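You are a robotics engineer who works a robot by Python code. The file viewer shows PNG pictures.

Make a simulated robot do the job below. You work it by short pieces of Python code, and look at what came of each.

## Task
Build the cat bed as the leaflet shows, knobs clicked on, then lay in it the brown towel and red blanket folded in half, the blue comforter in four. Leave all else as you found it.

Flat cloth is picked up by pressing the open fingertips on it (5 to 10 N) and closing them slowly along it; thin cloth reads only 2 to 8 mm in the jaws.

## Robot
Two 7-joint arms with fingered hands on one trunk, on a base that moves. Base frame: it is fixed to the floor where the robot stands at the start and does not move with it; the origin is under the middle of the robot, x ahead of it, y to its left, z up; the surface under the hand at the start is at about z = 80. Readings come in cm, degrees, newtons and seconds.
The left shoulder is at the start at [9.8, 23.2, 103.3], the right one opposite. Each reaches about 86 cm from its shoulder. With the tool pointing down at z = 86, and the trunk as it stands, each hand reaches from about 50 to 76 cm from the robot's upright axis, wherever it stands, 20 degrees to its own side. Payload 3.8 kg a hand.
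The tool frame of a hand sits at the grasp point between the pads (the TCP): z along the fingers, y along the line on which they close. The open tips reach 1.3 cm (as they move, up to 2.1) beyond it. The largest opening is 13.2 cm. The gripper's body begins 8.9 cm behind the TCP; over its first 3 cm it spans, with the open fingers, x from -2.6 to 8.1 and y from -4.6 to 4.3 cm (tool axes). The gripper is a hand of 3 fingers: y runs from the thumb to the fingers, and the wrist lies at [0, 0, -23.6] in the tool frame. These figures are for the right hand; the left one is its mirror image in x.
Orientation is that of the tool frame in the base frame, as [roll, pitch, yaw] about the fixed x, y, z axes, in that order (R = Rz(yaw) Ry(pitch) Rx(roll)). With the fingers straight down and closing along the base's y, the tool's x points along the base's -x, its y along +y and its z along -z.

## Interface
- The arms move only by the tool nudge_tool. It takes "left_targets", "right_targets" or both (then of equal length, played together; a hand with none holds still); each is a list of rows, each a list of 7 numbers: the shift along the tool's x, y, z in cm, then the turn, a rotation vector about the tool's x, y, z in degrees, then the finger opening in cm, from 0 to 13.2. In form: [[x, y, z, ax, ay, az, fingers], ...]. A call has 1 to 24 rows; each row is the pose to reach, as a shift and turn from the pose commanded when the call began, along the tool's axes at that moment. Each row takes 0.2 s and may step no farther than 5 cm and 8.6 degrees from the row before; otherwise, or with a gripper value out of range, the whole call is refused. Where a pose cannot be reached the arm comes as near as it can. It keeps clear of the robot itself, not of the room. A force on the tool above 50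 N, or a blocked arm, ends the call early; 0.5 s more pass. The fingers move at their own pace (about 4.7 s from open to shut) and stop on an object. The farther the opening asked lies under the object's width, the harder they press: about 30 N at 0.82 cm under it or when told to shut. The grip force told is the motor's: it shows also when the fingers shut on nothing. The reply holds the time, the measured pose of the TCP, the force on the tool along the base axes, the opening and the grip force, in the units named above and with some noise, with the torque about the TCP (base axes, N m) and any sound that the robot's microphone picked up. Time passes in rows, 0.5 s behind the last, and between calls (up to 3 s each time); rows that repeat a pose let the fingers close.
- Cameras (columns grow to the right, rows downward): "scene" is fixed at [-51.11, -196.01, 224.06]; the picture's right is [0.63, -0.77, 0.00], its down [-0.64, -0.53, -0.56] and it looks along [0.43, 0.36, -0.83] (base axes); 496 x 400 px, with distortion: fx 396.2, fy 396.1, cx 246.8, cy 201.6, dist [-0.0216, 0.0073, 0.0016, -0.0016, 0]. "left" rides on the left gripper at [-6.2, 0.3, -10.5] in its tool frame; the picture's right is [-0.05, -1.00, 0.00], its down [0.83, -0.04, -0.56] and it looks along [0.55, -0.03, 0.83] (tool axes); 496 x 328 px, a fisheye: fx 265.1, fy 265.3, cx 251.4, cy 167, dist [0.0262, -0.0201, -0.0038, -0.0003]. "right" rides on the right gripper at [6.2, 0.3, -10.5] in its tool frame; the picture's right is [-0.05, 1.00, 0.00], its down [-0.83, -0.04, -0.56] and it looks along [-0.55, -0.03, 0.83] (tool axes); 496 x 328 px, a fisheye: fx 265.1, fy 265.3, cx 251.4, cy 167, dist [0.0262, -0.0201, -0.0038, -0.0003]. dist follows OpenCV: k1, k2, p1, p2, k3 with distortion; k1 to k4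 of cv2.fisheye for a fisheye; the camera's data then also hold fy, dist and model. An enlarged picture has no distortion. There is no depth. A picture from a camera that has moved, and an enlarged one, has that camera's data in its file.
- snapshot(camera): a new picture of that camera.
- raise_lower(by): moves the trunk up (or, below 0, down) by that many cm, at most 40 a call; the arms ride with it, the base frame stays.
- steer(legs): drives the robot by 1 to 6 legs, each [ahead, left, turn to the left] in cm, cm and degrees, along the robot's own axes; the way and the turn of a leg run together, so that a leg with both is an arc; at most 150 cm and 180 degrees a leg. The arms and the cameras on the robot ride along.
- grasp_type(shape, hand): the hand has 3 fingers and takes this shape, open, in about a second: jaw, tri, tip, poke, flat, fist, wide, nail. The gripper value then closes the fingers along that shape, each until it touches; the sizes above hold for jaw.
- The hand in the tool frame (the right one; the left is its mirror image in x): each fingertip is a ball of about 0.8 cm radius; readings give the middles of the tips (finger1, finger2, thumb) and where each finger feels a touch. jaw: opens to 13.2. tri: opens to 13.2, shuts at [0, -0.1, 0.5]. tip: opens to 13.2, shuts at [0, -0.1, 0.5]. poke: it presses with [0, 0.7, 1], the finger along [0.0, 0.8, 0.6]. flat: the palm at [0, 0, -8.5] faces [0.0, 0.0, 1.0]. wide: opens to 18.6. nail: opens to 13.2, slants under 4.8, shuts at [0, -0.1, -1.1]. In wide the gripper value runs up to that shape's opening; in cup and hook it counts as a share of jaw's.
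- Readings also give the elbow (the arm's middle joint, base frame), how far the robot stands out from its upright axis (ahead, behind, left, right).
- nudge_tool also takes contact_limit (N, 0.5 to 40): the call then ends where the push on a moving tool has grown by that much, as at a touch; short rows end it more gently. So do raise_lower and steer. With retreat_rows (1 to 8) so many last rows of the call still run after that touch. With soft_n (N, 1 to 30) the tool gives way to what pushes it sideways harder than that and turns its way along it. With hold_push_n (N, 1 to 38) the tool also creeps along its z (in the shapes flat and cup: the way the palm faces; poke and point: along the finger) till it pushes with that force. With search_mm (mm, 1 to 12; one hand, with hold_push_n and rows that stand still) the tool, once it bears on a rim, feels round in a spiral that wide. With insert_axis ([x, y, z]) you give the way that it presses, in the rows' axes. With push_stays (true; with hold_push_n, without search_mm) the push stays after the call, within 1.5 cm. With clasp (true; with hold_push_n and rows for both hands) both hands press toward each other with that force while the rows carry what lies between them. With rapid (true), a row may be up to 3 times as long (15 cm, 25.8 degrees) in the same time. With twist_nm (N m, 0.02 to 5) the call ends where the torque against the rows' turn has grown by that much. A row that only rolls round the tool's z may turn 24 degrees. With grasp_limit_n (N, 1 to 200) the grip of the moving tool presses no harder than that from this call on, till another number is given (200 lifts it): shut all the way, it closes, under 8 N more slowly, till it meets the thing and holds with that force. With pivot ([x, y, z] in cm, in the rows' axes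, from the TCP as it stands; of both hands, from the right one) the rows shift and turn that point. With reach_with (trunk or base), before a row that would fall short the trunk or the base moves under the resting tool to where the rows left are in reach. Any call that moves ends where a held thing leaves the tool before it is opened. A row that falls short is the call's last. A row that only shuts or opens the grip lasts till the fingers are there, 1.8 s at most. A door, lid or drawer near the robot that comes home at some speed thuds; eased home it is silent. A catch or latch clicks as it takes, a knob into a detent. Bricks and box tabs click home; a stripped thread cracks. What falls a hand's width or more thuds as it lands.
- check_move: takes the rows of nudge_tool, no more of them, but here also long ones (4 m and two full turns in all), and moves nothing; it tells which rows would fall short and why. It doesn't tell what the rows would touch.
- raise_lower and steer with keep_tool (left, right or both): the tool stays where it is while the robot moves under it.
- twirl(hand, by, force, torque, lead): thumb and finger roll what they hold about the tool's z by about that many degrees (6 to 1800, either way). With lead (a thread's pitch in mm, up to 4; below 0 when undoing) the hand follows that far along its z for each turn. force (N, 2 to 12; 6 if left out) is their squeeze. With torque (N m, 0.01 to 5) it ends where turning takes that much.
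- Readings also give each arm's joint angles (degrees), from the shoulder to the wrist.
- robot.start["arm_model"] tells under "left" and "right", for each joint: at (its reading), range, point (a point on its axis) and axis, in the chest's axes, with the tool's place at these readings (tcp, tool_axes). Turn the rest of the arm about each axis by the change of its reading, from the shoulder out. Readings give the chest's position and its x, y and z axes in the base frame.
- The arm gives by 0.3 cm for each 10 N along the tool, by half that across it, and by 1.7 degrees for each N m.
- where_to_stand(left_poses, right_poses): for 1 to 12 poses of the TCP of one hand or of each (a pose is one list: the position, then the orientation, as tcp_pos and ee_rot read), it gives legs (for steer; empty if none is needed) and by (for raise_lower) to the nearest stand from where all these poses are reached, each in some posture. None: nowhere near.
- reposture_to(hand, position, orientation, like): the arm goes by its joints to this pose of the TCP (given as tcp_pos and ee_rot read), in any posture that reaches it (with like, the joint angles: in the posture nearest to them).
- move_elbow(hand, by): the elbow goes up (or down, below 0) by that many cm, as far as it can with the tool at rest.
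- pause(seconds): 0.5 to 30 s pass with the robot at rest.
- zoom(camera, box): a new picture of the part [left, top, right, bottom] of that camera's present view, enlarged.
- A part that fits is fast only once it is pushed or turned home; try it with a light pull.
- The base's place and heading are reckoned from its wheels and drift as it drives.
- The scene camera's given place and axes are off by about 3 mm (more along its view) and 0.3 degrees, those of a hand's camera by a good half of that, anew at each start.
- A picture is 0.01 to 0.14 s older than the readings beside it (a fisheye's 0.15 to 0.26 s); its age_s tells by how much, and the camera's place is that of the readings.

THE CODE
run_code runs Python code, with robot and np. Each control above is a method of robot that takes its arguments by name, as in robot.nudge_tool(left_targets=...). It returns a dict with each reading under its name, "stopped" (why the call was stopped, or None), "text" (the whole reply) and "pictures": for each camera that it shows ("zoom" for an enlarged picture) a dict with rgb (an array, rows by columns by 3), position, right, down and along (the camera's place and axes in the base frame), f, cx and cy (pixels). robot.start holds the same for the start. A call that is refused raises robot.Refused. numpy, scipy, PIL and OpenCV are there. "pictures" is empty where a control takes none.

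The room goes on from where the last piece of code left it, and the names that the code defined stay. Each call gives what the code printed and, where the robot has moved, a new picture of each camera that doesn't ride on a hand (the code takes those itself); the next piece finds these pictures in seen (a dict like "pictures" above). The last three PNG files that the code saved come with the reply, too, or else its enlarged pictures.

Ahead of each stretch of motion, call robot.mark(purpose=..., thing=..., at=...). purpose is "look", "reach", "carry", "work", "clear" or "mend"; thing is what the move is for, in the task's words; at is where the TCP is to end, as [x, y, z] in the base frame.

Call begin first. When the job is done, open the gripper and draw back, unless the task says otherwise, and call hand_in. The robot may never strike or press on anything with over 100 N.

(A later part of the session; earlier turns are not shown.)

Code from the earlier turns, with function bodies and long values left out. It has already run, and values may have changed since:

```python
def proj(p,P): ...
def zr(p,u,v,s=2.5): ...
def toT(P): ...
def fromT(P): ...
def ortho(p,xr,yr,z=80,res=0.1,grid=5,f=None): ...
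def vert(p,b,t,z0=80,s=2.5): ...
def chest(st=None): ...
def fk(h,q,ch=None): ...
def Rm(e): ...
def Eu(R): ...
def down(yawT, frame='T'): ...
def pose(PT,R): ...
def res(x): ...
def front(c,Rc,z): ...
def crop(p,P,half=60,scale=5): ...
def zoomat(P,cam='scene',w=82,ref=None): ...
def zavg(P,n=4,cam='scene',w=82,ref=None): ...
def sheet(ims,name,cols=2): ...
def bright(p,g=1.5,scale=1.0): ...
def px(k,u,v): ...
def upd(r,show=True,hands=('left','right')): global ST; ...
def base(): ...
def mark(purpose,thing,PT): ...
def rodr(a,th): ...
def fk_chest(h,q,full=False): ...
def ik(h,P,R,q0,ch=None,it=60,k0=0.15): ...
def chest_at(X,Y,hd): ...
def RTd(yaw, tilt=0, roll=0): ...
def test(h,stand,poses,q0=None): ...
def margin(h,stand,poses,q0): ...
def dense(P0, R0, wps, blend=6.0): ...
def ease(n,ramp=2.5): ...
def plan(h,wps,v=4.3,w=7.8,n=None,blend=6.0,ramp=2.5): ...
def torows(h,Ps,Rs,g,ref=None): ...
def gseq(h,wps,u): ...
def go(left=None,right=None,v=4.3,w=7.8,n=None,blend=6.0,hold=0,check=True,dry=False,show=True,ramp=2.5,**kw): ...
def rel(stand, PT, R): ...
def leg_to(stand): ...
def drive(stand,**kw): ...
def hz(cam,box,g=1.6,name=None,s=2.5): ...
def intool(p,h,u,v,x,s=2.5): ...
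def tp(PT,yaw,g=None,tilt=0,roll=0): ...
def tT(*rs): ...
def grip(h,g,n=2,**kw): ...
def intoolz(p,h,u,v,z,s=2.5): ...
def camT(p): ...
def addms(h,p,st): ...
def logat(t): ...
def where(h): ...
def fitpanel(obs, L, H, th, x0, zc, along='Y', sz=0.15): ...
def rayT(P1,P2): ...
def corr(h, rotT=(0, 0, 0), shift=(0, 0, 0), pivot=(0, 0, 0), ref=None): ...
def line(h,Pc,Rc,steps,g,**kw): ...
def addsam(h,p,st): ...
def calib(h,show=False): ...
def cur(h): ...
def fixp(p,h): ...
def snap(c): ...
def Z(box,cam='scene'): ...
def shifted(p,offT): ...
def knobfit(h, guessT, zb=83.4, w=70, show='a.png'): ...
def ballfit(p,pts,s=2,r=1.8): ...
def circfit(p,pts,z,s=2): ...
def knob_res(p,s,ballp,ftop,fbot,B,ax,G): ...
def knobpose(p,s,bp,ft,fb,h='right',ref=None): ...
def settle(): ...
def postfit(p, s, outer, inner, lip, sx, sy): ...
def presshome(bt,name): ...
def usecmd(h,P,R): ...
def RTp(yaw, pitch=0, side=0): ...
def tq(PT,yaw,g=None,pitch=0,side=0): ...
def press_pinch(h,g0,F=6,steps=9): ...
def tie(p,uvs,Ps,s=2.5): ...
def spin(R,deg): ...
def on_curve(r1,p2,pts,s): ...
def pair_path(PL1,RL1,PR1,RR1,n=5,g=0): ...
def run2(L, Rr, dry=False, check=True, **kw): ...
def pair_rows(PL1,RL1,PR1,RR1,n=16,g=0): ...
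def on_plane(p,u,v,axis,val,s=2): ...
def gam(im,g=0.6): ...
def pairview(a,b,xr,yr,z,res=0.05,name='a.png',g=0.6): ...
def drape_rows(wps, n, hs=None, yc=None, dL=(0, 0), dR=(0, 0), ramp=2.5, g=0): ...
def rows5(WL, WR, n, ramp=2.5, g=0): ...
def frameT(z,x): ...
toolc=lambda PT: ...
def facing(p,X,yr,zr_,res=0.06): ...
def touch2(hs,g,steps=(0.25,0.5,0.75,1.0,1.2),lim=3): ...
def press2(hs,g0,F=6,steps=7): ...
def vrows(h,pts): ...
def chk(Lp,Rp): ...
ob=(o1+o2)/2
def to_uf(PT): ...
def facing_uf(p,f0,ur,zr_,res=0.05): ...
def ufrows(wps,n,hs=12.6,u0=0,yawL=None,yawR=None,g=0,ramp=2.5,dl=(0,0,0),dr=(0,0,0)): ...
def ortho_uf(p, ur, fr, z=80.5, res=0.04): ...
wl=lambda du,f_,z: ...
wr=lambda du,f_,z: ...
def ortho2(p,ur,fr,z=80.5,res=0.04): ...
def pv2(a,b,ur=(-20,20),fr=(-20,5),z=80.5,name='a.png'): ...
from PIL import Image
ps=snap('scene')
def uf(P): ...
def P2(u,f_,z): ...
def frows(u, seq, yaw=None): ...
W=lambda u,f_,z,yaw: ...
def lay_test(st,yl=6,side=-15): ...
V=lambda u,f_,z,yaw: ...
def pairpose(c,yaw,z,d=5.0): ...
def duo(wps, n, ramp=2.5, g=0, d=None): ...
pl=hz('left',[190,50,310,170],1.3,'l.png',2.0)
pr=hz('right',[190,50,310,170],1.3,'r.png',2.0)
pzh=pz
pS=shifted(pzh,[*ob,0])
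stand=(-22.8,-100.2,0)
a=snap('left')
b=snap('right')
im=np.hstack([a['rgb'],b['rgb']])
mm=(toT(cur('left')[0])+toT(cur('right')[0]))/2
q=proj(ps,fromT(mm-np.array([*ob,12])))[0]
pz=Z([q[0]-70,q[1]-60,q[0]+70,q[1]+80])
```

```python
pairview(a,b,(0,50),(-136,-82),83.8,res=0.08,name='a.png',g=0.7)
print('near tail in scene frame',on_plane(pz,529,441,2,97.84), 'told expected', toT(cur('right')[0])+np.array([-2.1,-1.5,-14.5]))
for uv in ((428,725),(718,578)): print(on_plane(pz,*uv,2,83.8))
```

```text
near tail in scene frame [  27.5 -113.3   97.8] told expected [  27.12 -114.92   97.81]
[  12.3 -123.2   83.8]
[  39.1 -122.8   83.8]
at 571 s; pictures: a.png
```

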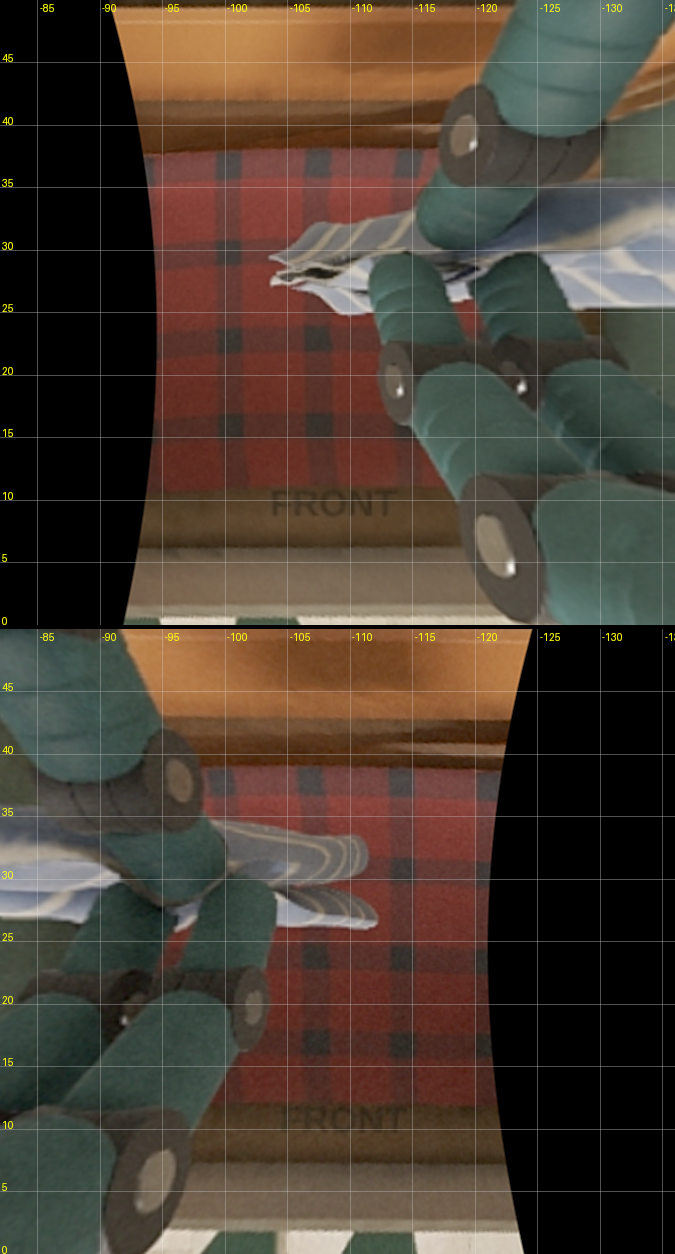

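```python
YC=-107.7; ZR=83.8; X0=35.3
lay=[(33.5,104.5,2),(35.3,99.8,6),(X0-0.3,ZR+14.4,8),(X0-2.5,ZR+14.0,10),(X0-5,ZR+13.4,12),(X0-7.5,ZR+12,14)]
lay2=[(X0-10.3,ZR+9.5,17),(X0-13,ZR+6.5,20),(X0-15.3,ZR+3.8,23),(X0-16.4,ZR+2.6,25),(X0-17.1,ZR+2.3,25)]
wp=lambda s:[(x,YC,z,p,270) for x,z,p in s]
L,Rr=duo(wp(lay+lay2),24,d=5.62); c=run2(L,Rr,dry=True)
if 'every row is in reach' in c['text']:
    L,Rr=duo(wp(lay),20,ramp=3,d=5.62)
    mark('carry','blue comforter',np.array([18.2,YC+5.6,86.1]))
    r=run2(L,Rr)
    a=snap('left'); b=snap('right')
    im=np.hstack([a['rgb'],b['rgb']])
    Image.fromarray(np.clip(im*1.7,0,255).astype(np.uint8)).resize((im.shape[1]*2,im.shape[0]*2),Image.LANCZOS).save('both.png')
    q=proj(ps,fromT(np.array([28,-106,89.])))[0]
    pz=Z([q[0]-42,q[1]-36,q[0]+42,q[1]+36]); bright(pz,1.9,2).save('s.png')
```

```text
hands apart 11.2..11.2 rows 24
left max step 1.8 cm 1.9 deg
right max step 1.8 cm 1.9 deg
CHECK every row is in reach
left fingertips at the last pose, as now bent (base frame): [[27.4, -105.2, 85.4], [26.6, -107.5, 85.6], [28.4, -106.8, 86.3]]
right fingertips at the last pose, as now bent (base frame): [[23.1, -118.2, 85.7], [23.8, -115.9, 85.6], [24.3, -117.3, 86.3]]
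hands apart 11.2..11.2 rows 20
left max step 1.4 cm 1.5 deg
right max step 1.4 cm 1.5 deg
t 575.7 stopped: None
  left T [  27.86 -102.07   95.76] rotT [-166.3   -0.1  -90.1] F(T) [-0.7 -0.8 -1.5] tq [ 0.11 -0.15  0.01] w 1.01 gf 29.6 q [120.9, 30.6, -101.2, 88.5, -81.7, 64.8, 80.5]
  right T [  27.81 -113.33   95.75] rotT [-166.3    0.1  -90. ] F(T) [ 0.1 -0.1 -0.1] tq [0.03 0.03 0.01] w 0.86 gf 29.7 q [96.6, 59.3, -77.1, 107.6, -97.9, 79.6, 71.0]
   * left joints allow a turn about the tool's z of : [250.0, -90.0]
   * right joints allow a turn about the tool's z of : [100.0, -240.0]
at 576 s; pictures: scene, both.png, s.png
```

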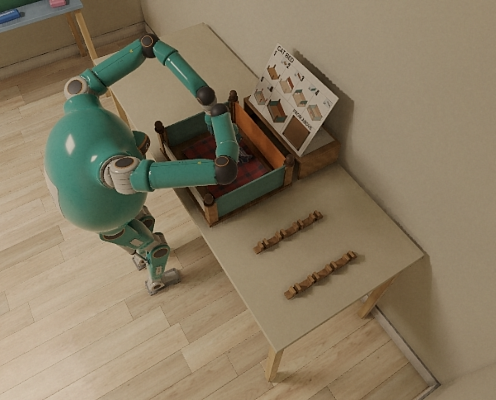

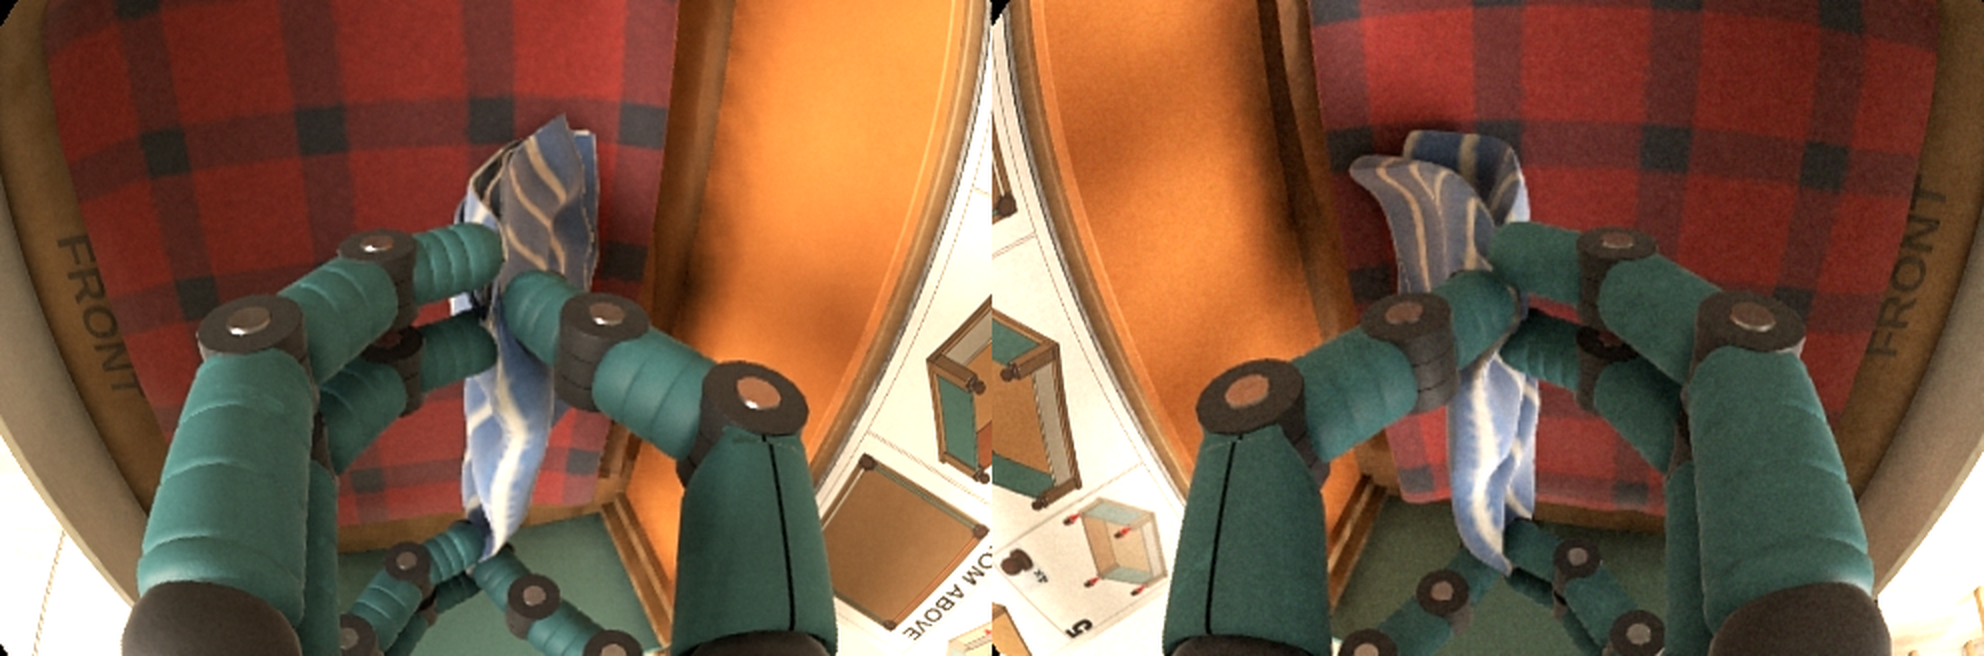

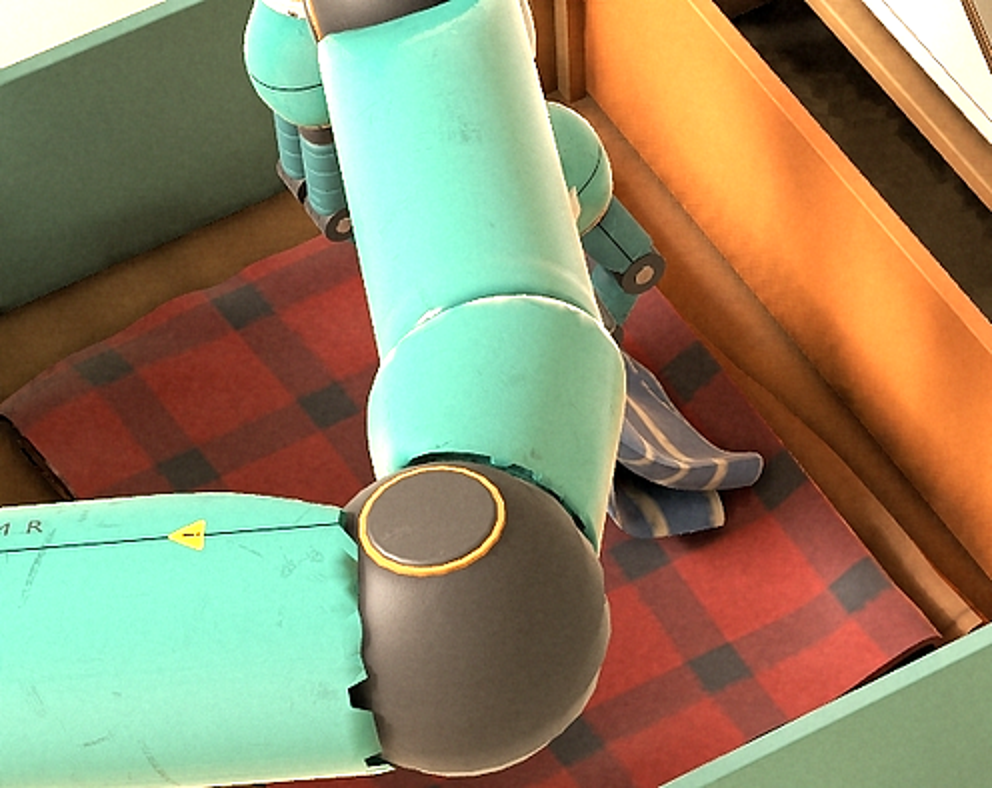

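```python
pl=hz('left',[200,40,320,160],1.9,'l.png',2.0)
pr=hz('right',[160,40,290,170],1.9,'r.png',2.0)
```

```text
at 576 s; pictures: l.png, r.png
```

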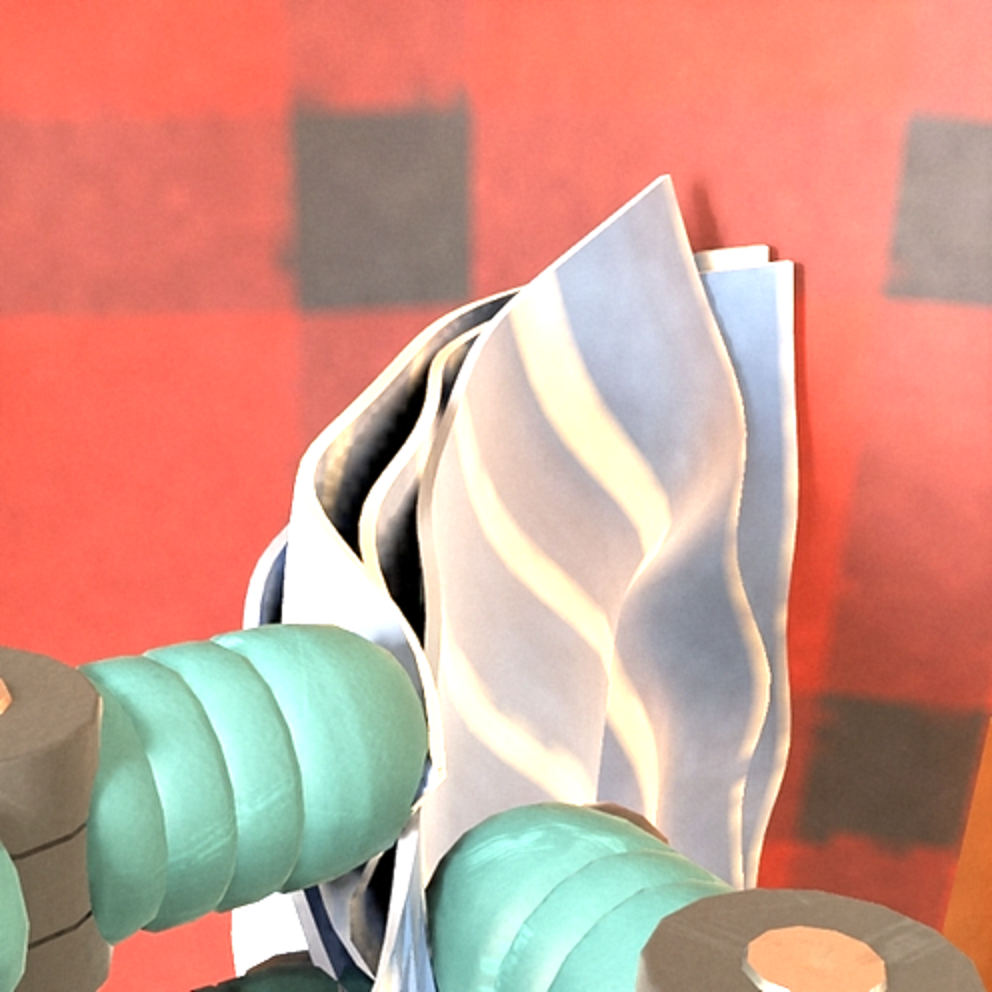

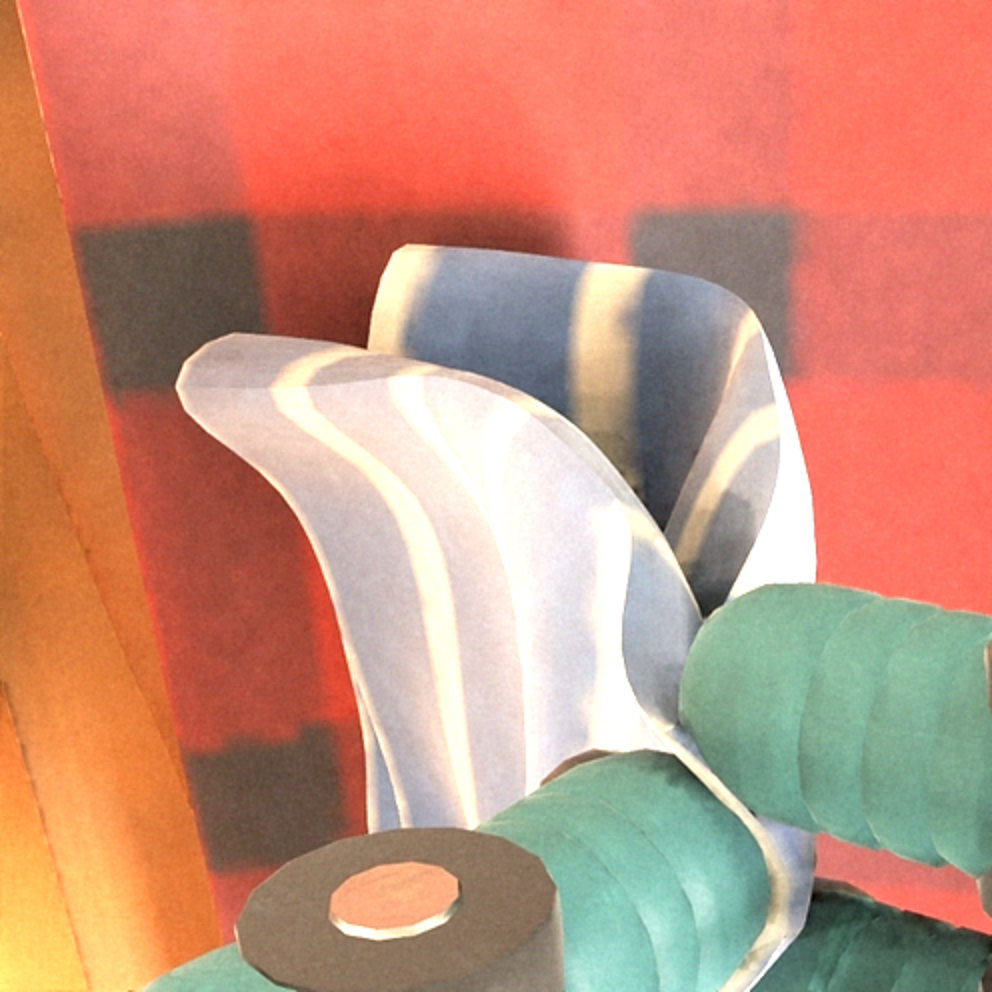

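```python
lay2=[(25.3,ZR+9.5,17),(22.8,ZR+6.6,20),(20.8,ZR+4.0,23),(19.7,ZR+2.8,25),(18.9,ZR+2.4,25)]
L,Rr=duo(wp(lay2),13,ramp=3,d=5.62)
mark('carry','blue comforter',toT(L[-1][0]))
r=run2(L,Rr)
a=snap('left'); b=snap('right')
im=np.hstack([a['rgb'],b['rgb']])
Image.fromarray(np.clip(im*1.5,0,255).astype(np.uint8)).resize((im.shape[1]*2,im.shape[0]*2),Image.LANCZOS).save('both.png')
q=proj(ps,fromT(np.array([26,-106,86.])))[0]
pz=Z([q[0]-36,q[1]-30,q[0]+36,q[1]+30]); bright(pz,1.9,2).save('s.png')
```

```text
hands apart 11.2..11.2 rows 13
left max step 1.3 cm 1.5 deg
right max step 1.3 cm 1.5 deg
t 578.7 stopped: None
  left T [  18.91 -102.09   86.11] rotT [-154.9    0.1  -89.8] F(T) [-0.4 -0.8 -1. ] tq [ 0.1  -0.2   0.04] w 0.94 gf 30.4 q [119.0, 23.2, -110.7, 111.7, -113.1, 61.4, 122.7]
  right T [  18.96 -113.31   86.25] rotT [-154.9   -0.3  -90.2] F(T) [ 0.3  0.  -0.1] tq [0.02 0.04 0.03] w 0.86 gf 30.2 q [84.8, 59.8, -86.0, 132.5, -130.9, 79.1, 98.9]
   * left joints allow a turn about the tool's z of : [330.0, -100.0]
   * right joints allow a turn about the tool's z of : [120.0, -320.0]
at 579 s; pictures: scene, both.png, s.png
```

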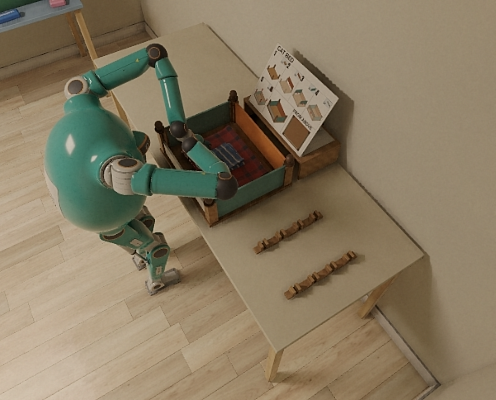

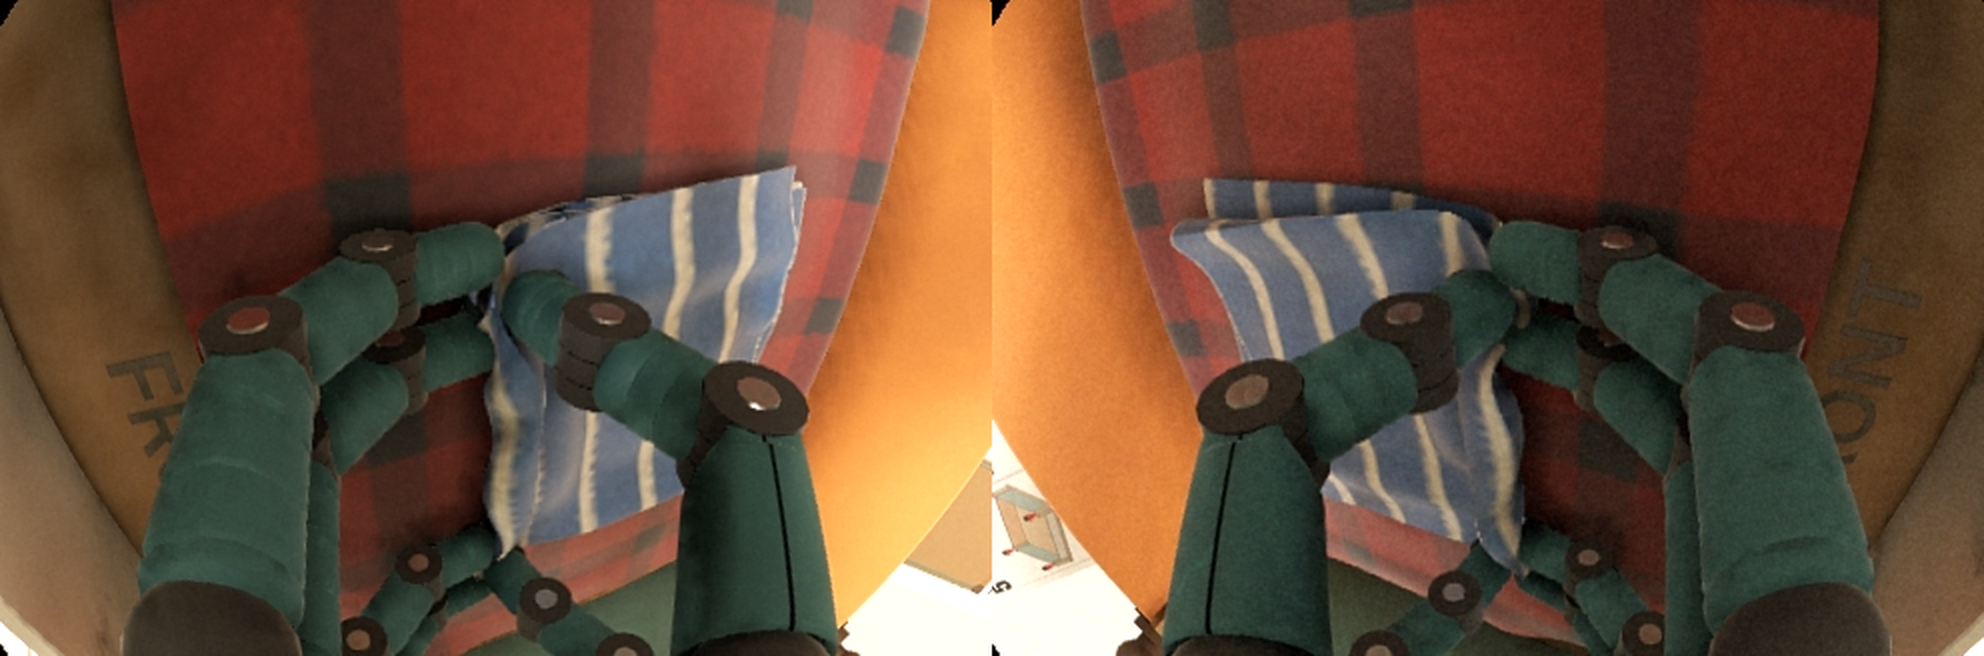

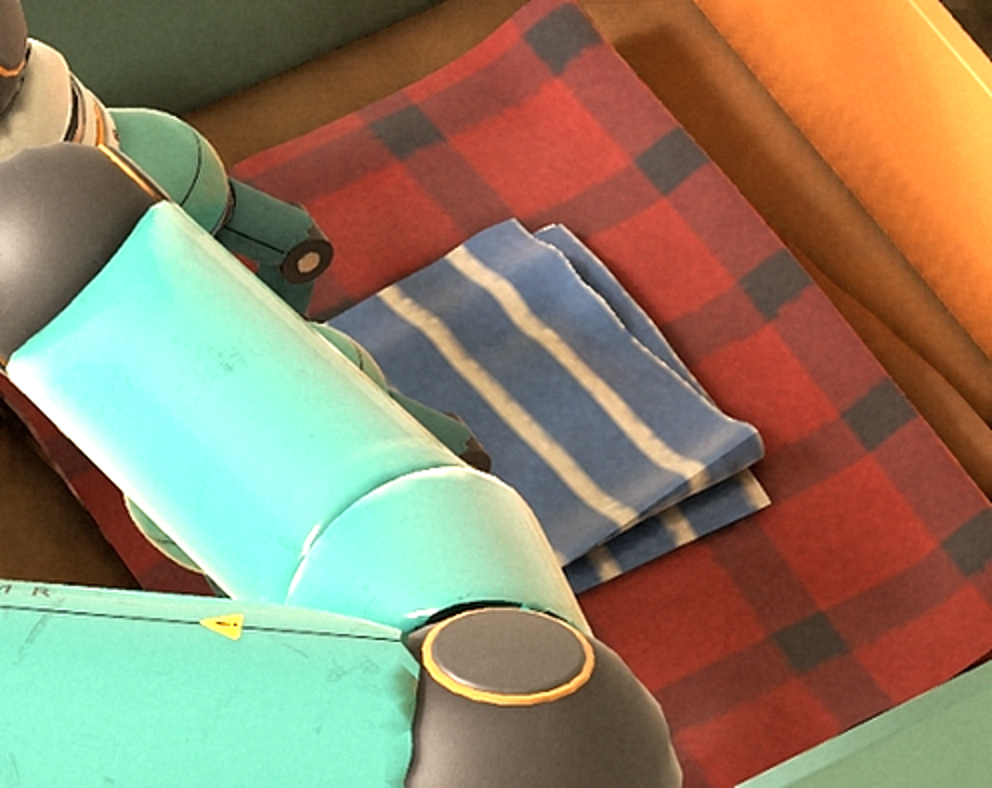

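```python
seq=[(18.85,86.2,1.5),(18.65,86.25,2.1),(18.4,86.35,2.7),(18.15,86.55,3.2),(17.85,86.9,3.6),(17.5,87.6,3.8),(17.1,88.8,3.8),(16.9,90.4,3.8),(16.9,92.0,3.8),(17.1,93.2,3.8)]
L=[(fromT([x,YC+5.62,z]),RTp(270,25),g) for x,z,g in seq]; Rr=[(fromT([x,YC-5.62,z]),RTp(270,25),g) for x,z,g in seq]
mark('clear','blue comforter',toT(L[-1][0]))
r=run2(L,Rr)
a=snap('left'); b=snap('right')
im=np.hstack([a['rgb'],b['rgb']])
Image.fromarray(np.clip(im*1.5,0,255).astype(np.uint8)).resize((im.shape[1]*2,im.shape[0]*2),Image.LANCZOS).save('both.png')
pz=Z([q[0]-36,q[1]-30,q[0]+36,q[1]+30]); bright(pz,1.9,2).save('s.png')
```

```text
hands apart 11.2..11.2 rows 10
left max step 1.6 cm 0.2 deg
right max step 1.6 cm 0.4 deg
t 581.2 stopped: None
  left T [  17.05 -102.04   93.26] rotT [-154.9    0.1  -89.9] F(T) [-0.6 -1.  -2. ] tq [ 0.15 -0.24  0.07] w 3.72 gf 0.1 q [127.1, 28.1, -105.7, 118.0, -103.8, 64.0, 120.4]
  right T [  16.98 -113.37   93.16] rotT [-154.6    0.1  -89.8] F(T) [-0.1 -0.  -0.3] tq [-0.01 -0.01  0.03] w 3.77 gf 0.1 q [92.0, 64.5, -80.6, 140.0, -119.9, 83.0, 99.6]
   * left joints allow a turn about the tool's z of : [290.0, -70.0]
   * right joints allow a turn about the tool's z of : [90.0, -310.0]
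at 581 s; pictures: scene, both.png, s.png
```

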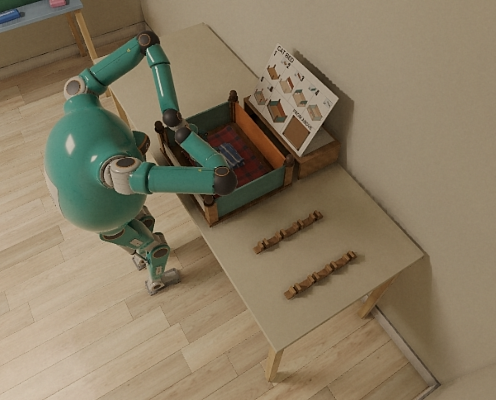

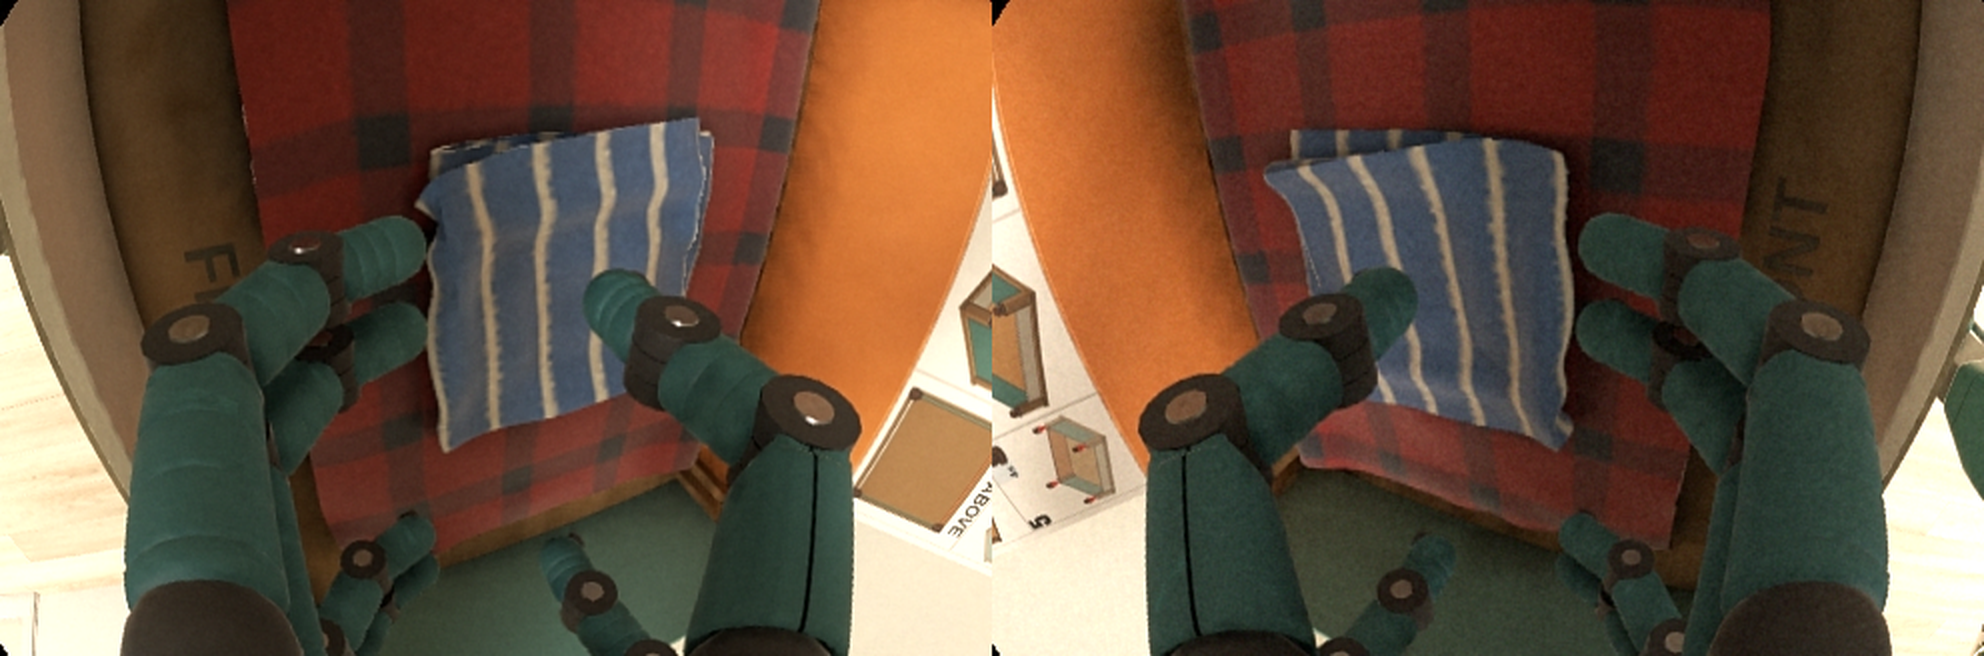

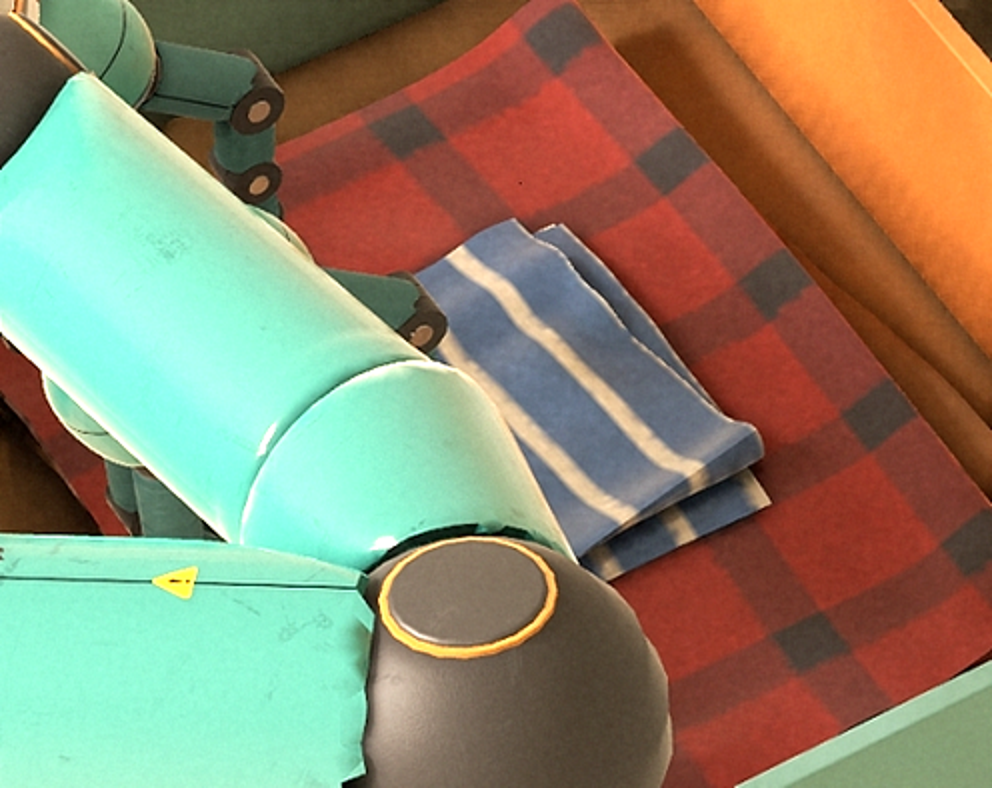

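```python
WL=[(18.5,-101.5,100,19,270),(21,-99.5,108,10,270),(22.5,-97.5,113,4,270)]
WR=[(18.5,-113.9,100,19,-90),(21,-115.5,108,10,-90),(22.5,-117.5,113,4,-90)]
L,Rr=rows5(WL,WR,10,g=np.linspace(4.2,8,10))
mark('clear','cat bed',toT(L[-1][0]))
r=run2(L,Rr)
a=snap('left'); b=snap('right')
im=np.hstack([a['rgb'],b['rgb']])
Image.fromarray(np.clip(im*1.5,0,255).astype(np.uint8)).resize((im.shape[1]*2,im.shape[0]*2),Image.LANCZOS).save('both.png')
pairview(a,b,(5,45),(-130,-85),84.8,res=0.06,name='a.png',g=0.7)
```

```text
hands apart 11.4..20.0 rows 10
left max step 2.7 cm 2.9 deg
right max step 2.7 cm 2.8 deg
t 583.7 stopped: None
  left T [ 22.52 -97.52 113.01] rotT [-175.7   -0.3  -90.1] F(T) [-0.7 -0.7 -1. ] tq [ 0.12 -0.13  0.01] w 7.87 gf 0.1 q [132.3, 43.8, -90.4, 89.3, -60.7, 85.4, 70.0]
  right T [  22.61 -117.51  112.95] rotT [-176.1    0.2  -89.9] F(T) [-0.  -0.2 -0.1] tq [0.04 0.   0.01] w 7.9 gf 0.1 q [111.8, 68.4, -68.6, 102.4, -71.3, 99.9, 61.6]
   * left joints allow a turn about the tool's z of : [250.0, -130.0]
   * right joints allow a turn about the tool's z of : [110.0, -230.0]
at 584 s; pictures: scene, both.png, a.png
```

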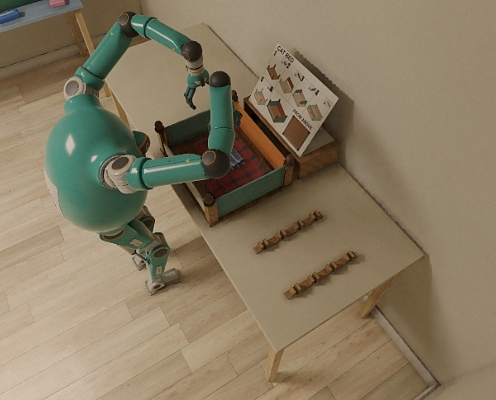

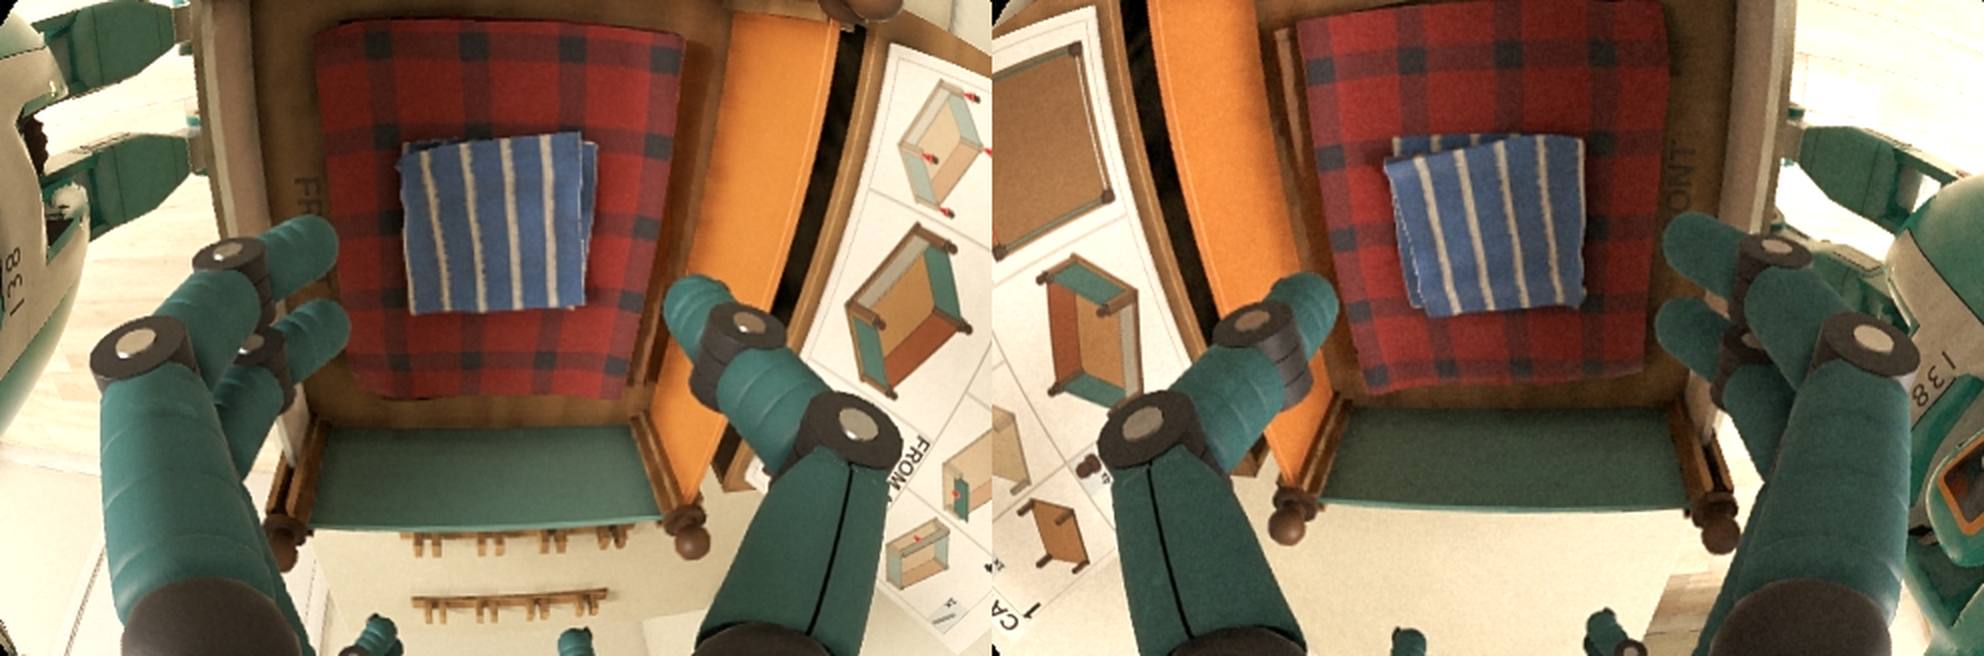

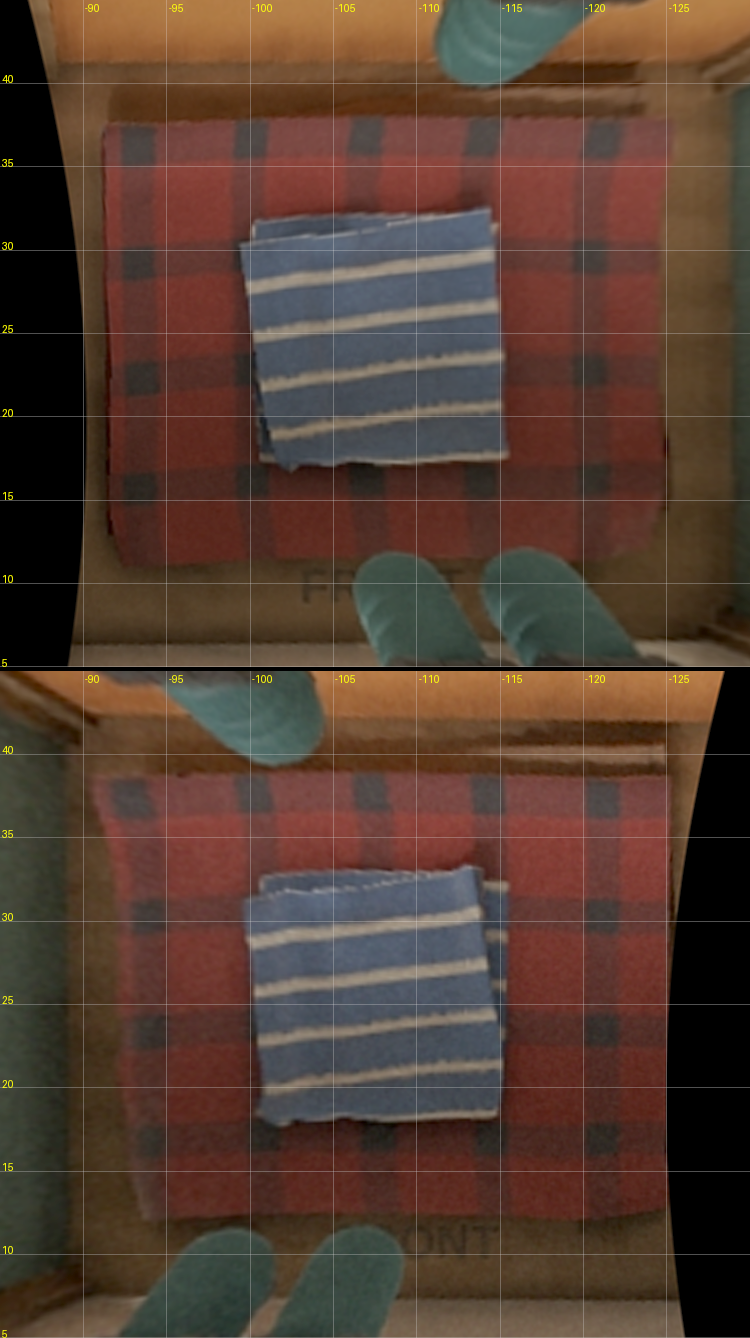

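```python
mark('clear','cat bed',np.array([-9.5,-97.5,113]))
r=upd(robot.steer(legs=[[-32,0,0]]))
ps2=snap('scene')
pz=Z([145,80,305,235]); bright(pz,1.6,2).save('s.png')
A=Image.fromarray(robot.start['pictures']['scene']['rgb']); B=Image.fromarray(ps2['rgb'])
im=Image.new('RGB',(992,400)); im.paste(A,(0,0)); im.paste(B,(496,0)); im.resize((1984,800),Image.LANCZOS).save('cmp.png')
```

```text
t 586.2 stopped: None
  left T [ -9.57 -97.8  113.07] rotT [-175.6   -0.3  -90.2] F(T) [-0.7 -0.5 -1.3] tq [ 0.09 -0.12  0.01] w 7.87 gf 0.1 q [132.3, 43.8, -90.4, 89.4, -60.8, 85.4, 70.1]
  right T [  -9.49 -117.78  113.02] rotT [-176.     0.1  -90. ] F(T) [-0.3 -0.2 -0.1] tq [ 0.03 -0.02  0.01] w 7.94 gf 0.1 q [111.8, 68.4, -68.6, 102.5, -71.4, 99.9, 61.7]
at 586 s; pictures: scene, s.png, cmp.png
```

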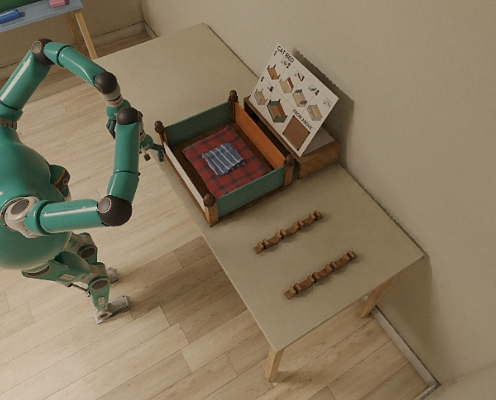

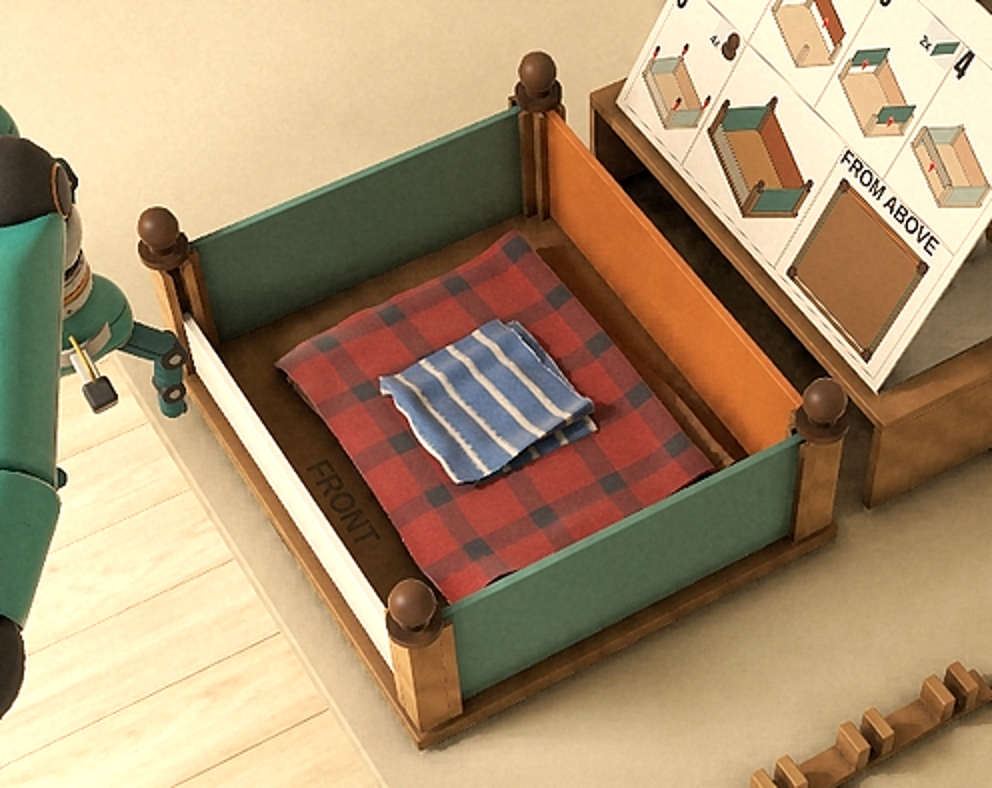

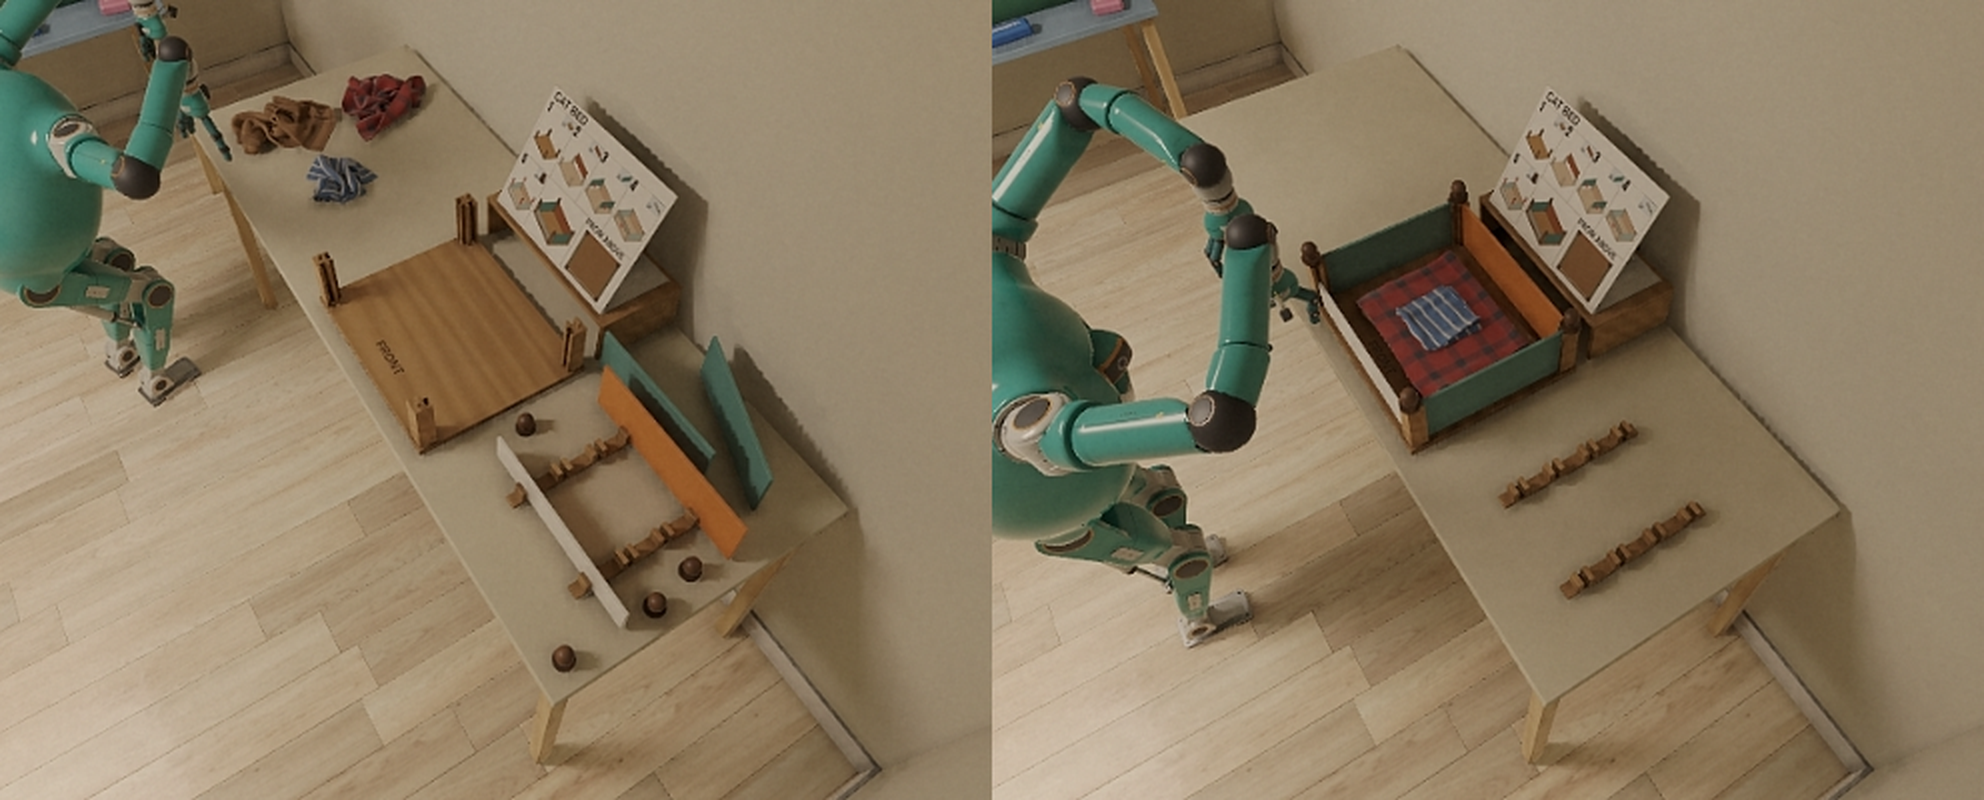

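Request:
hand_in()

```text
Handed in.
```

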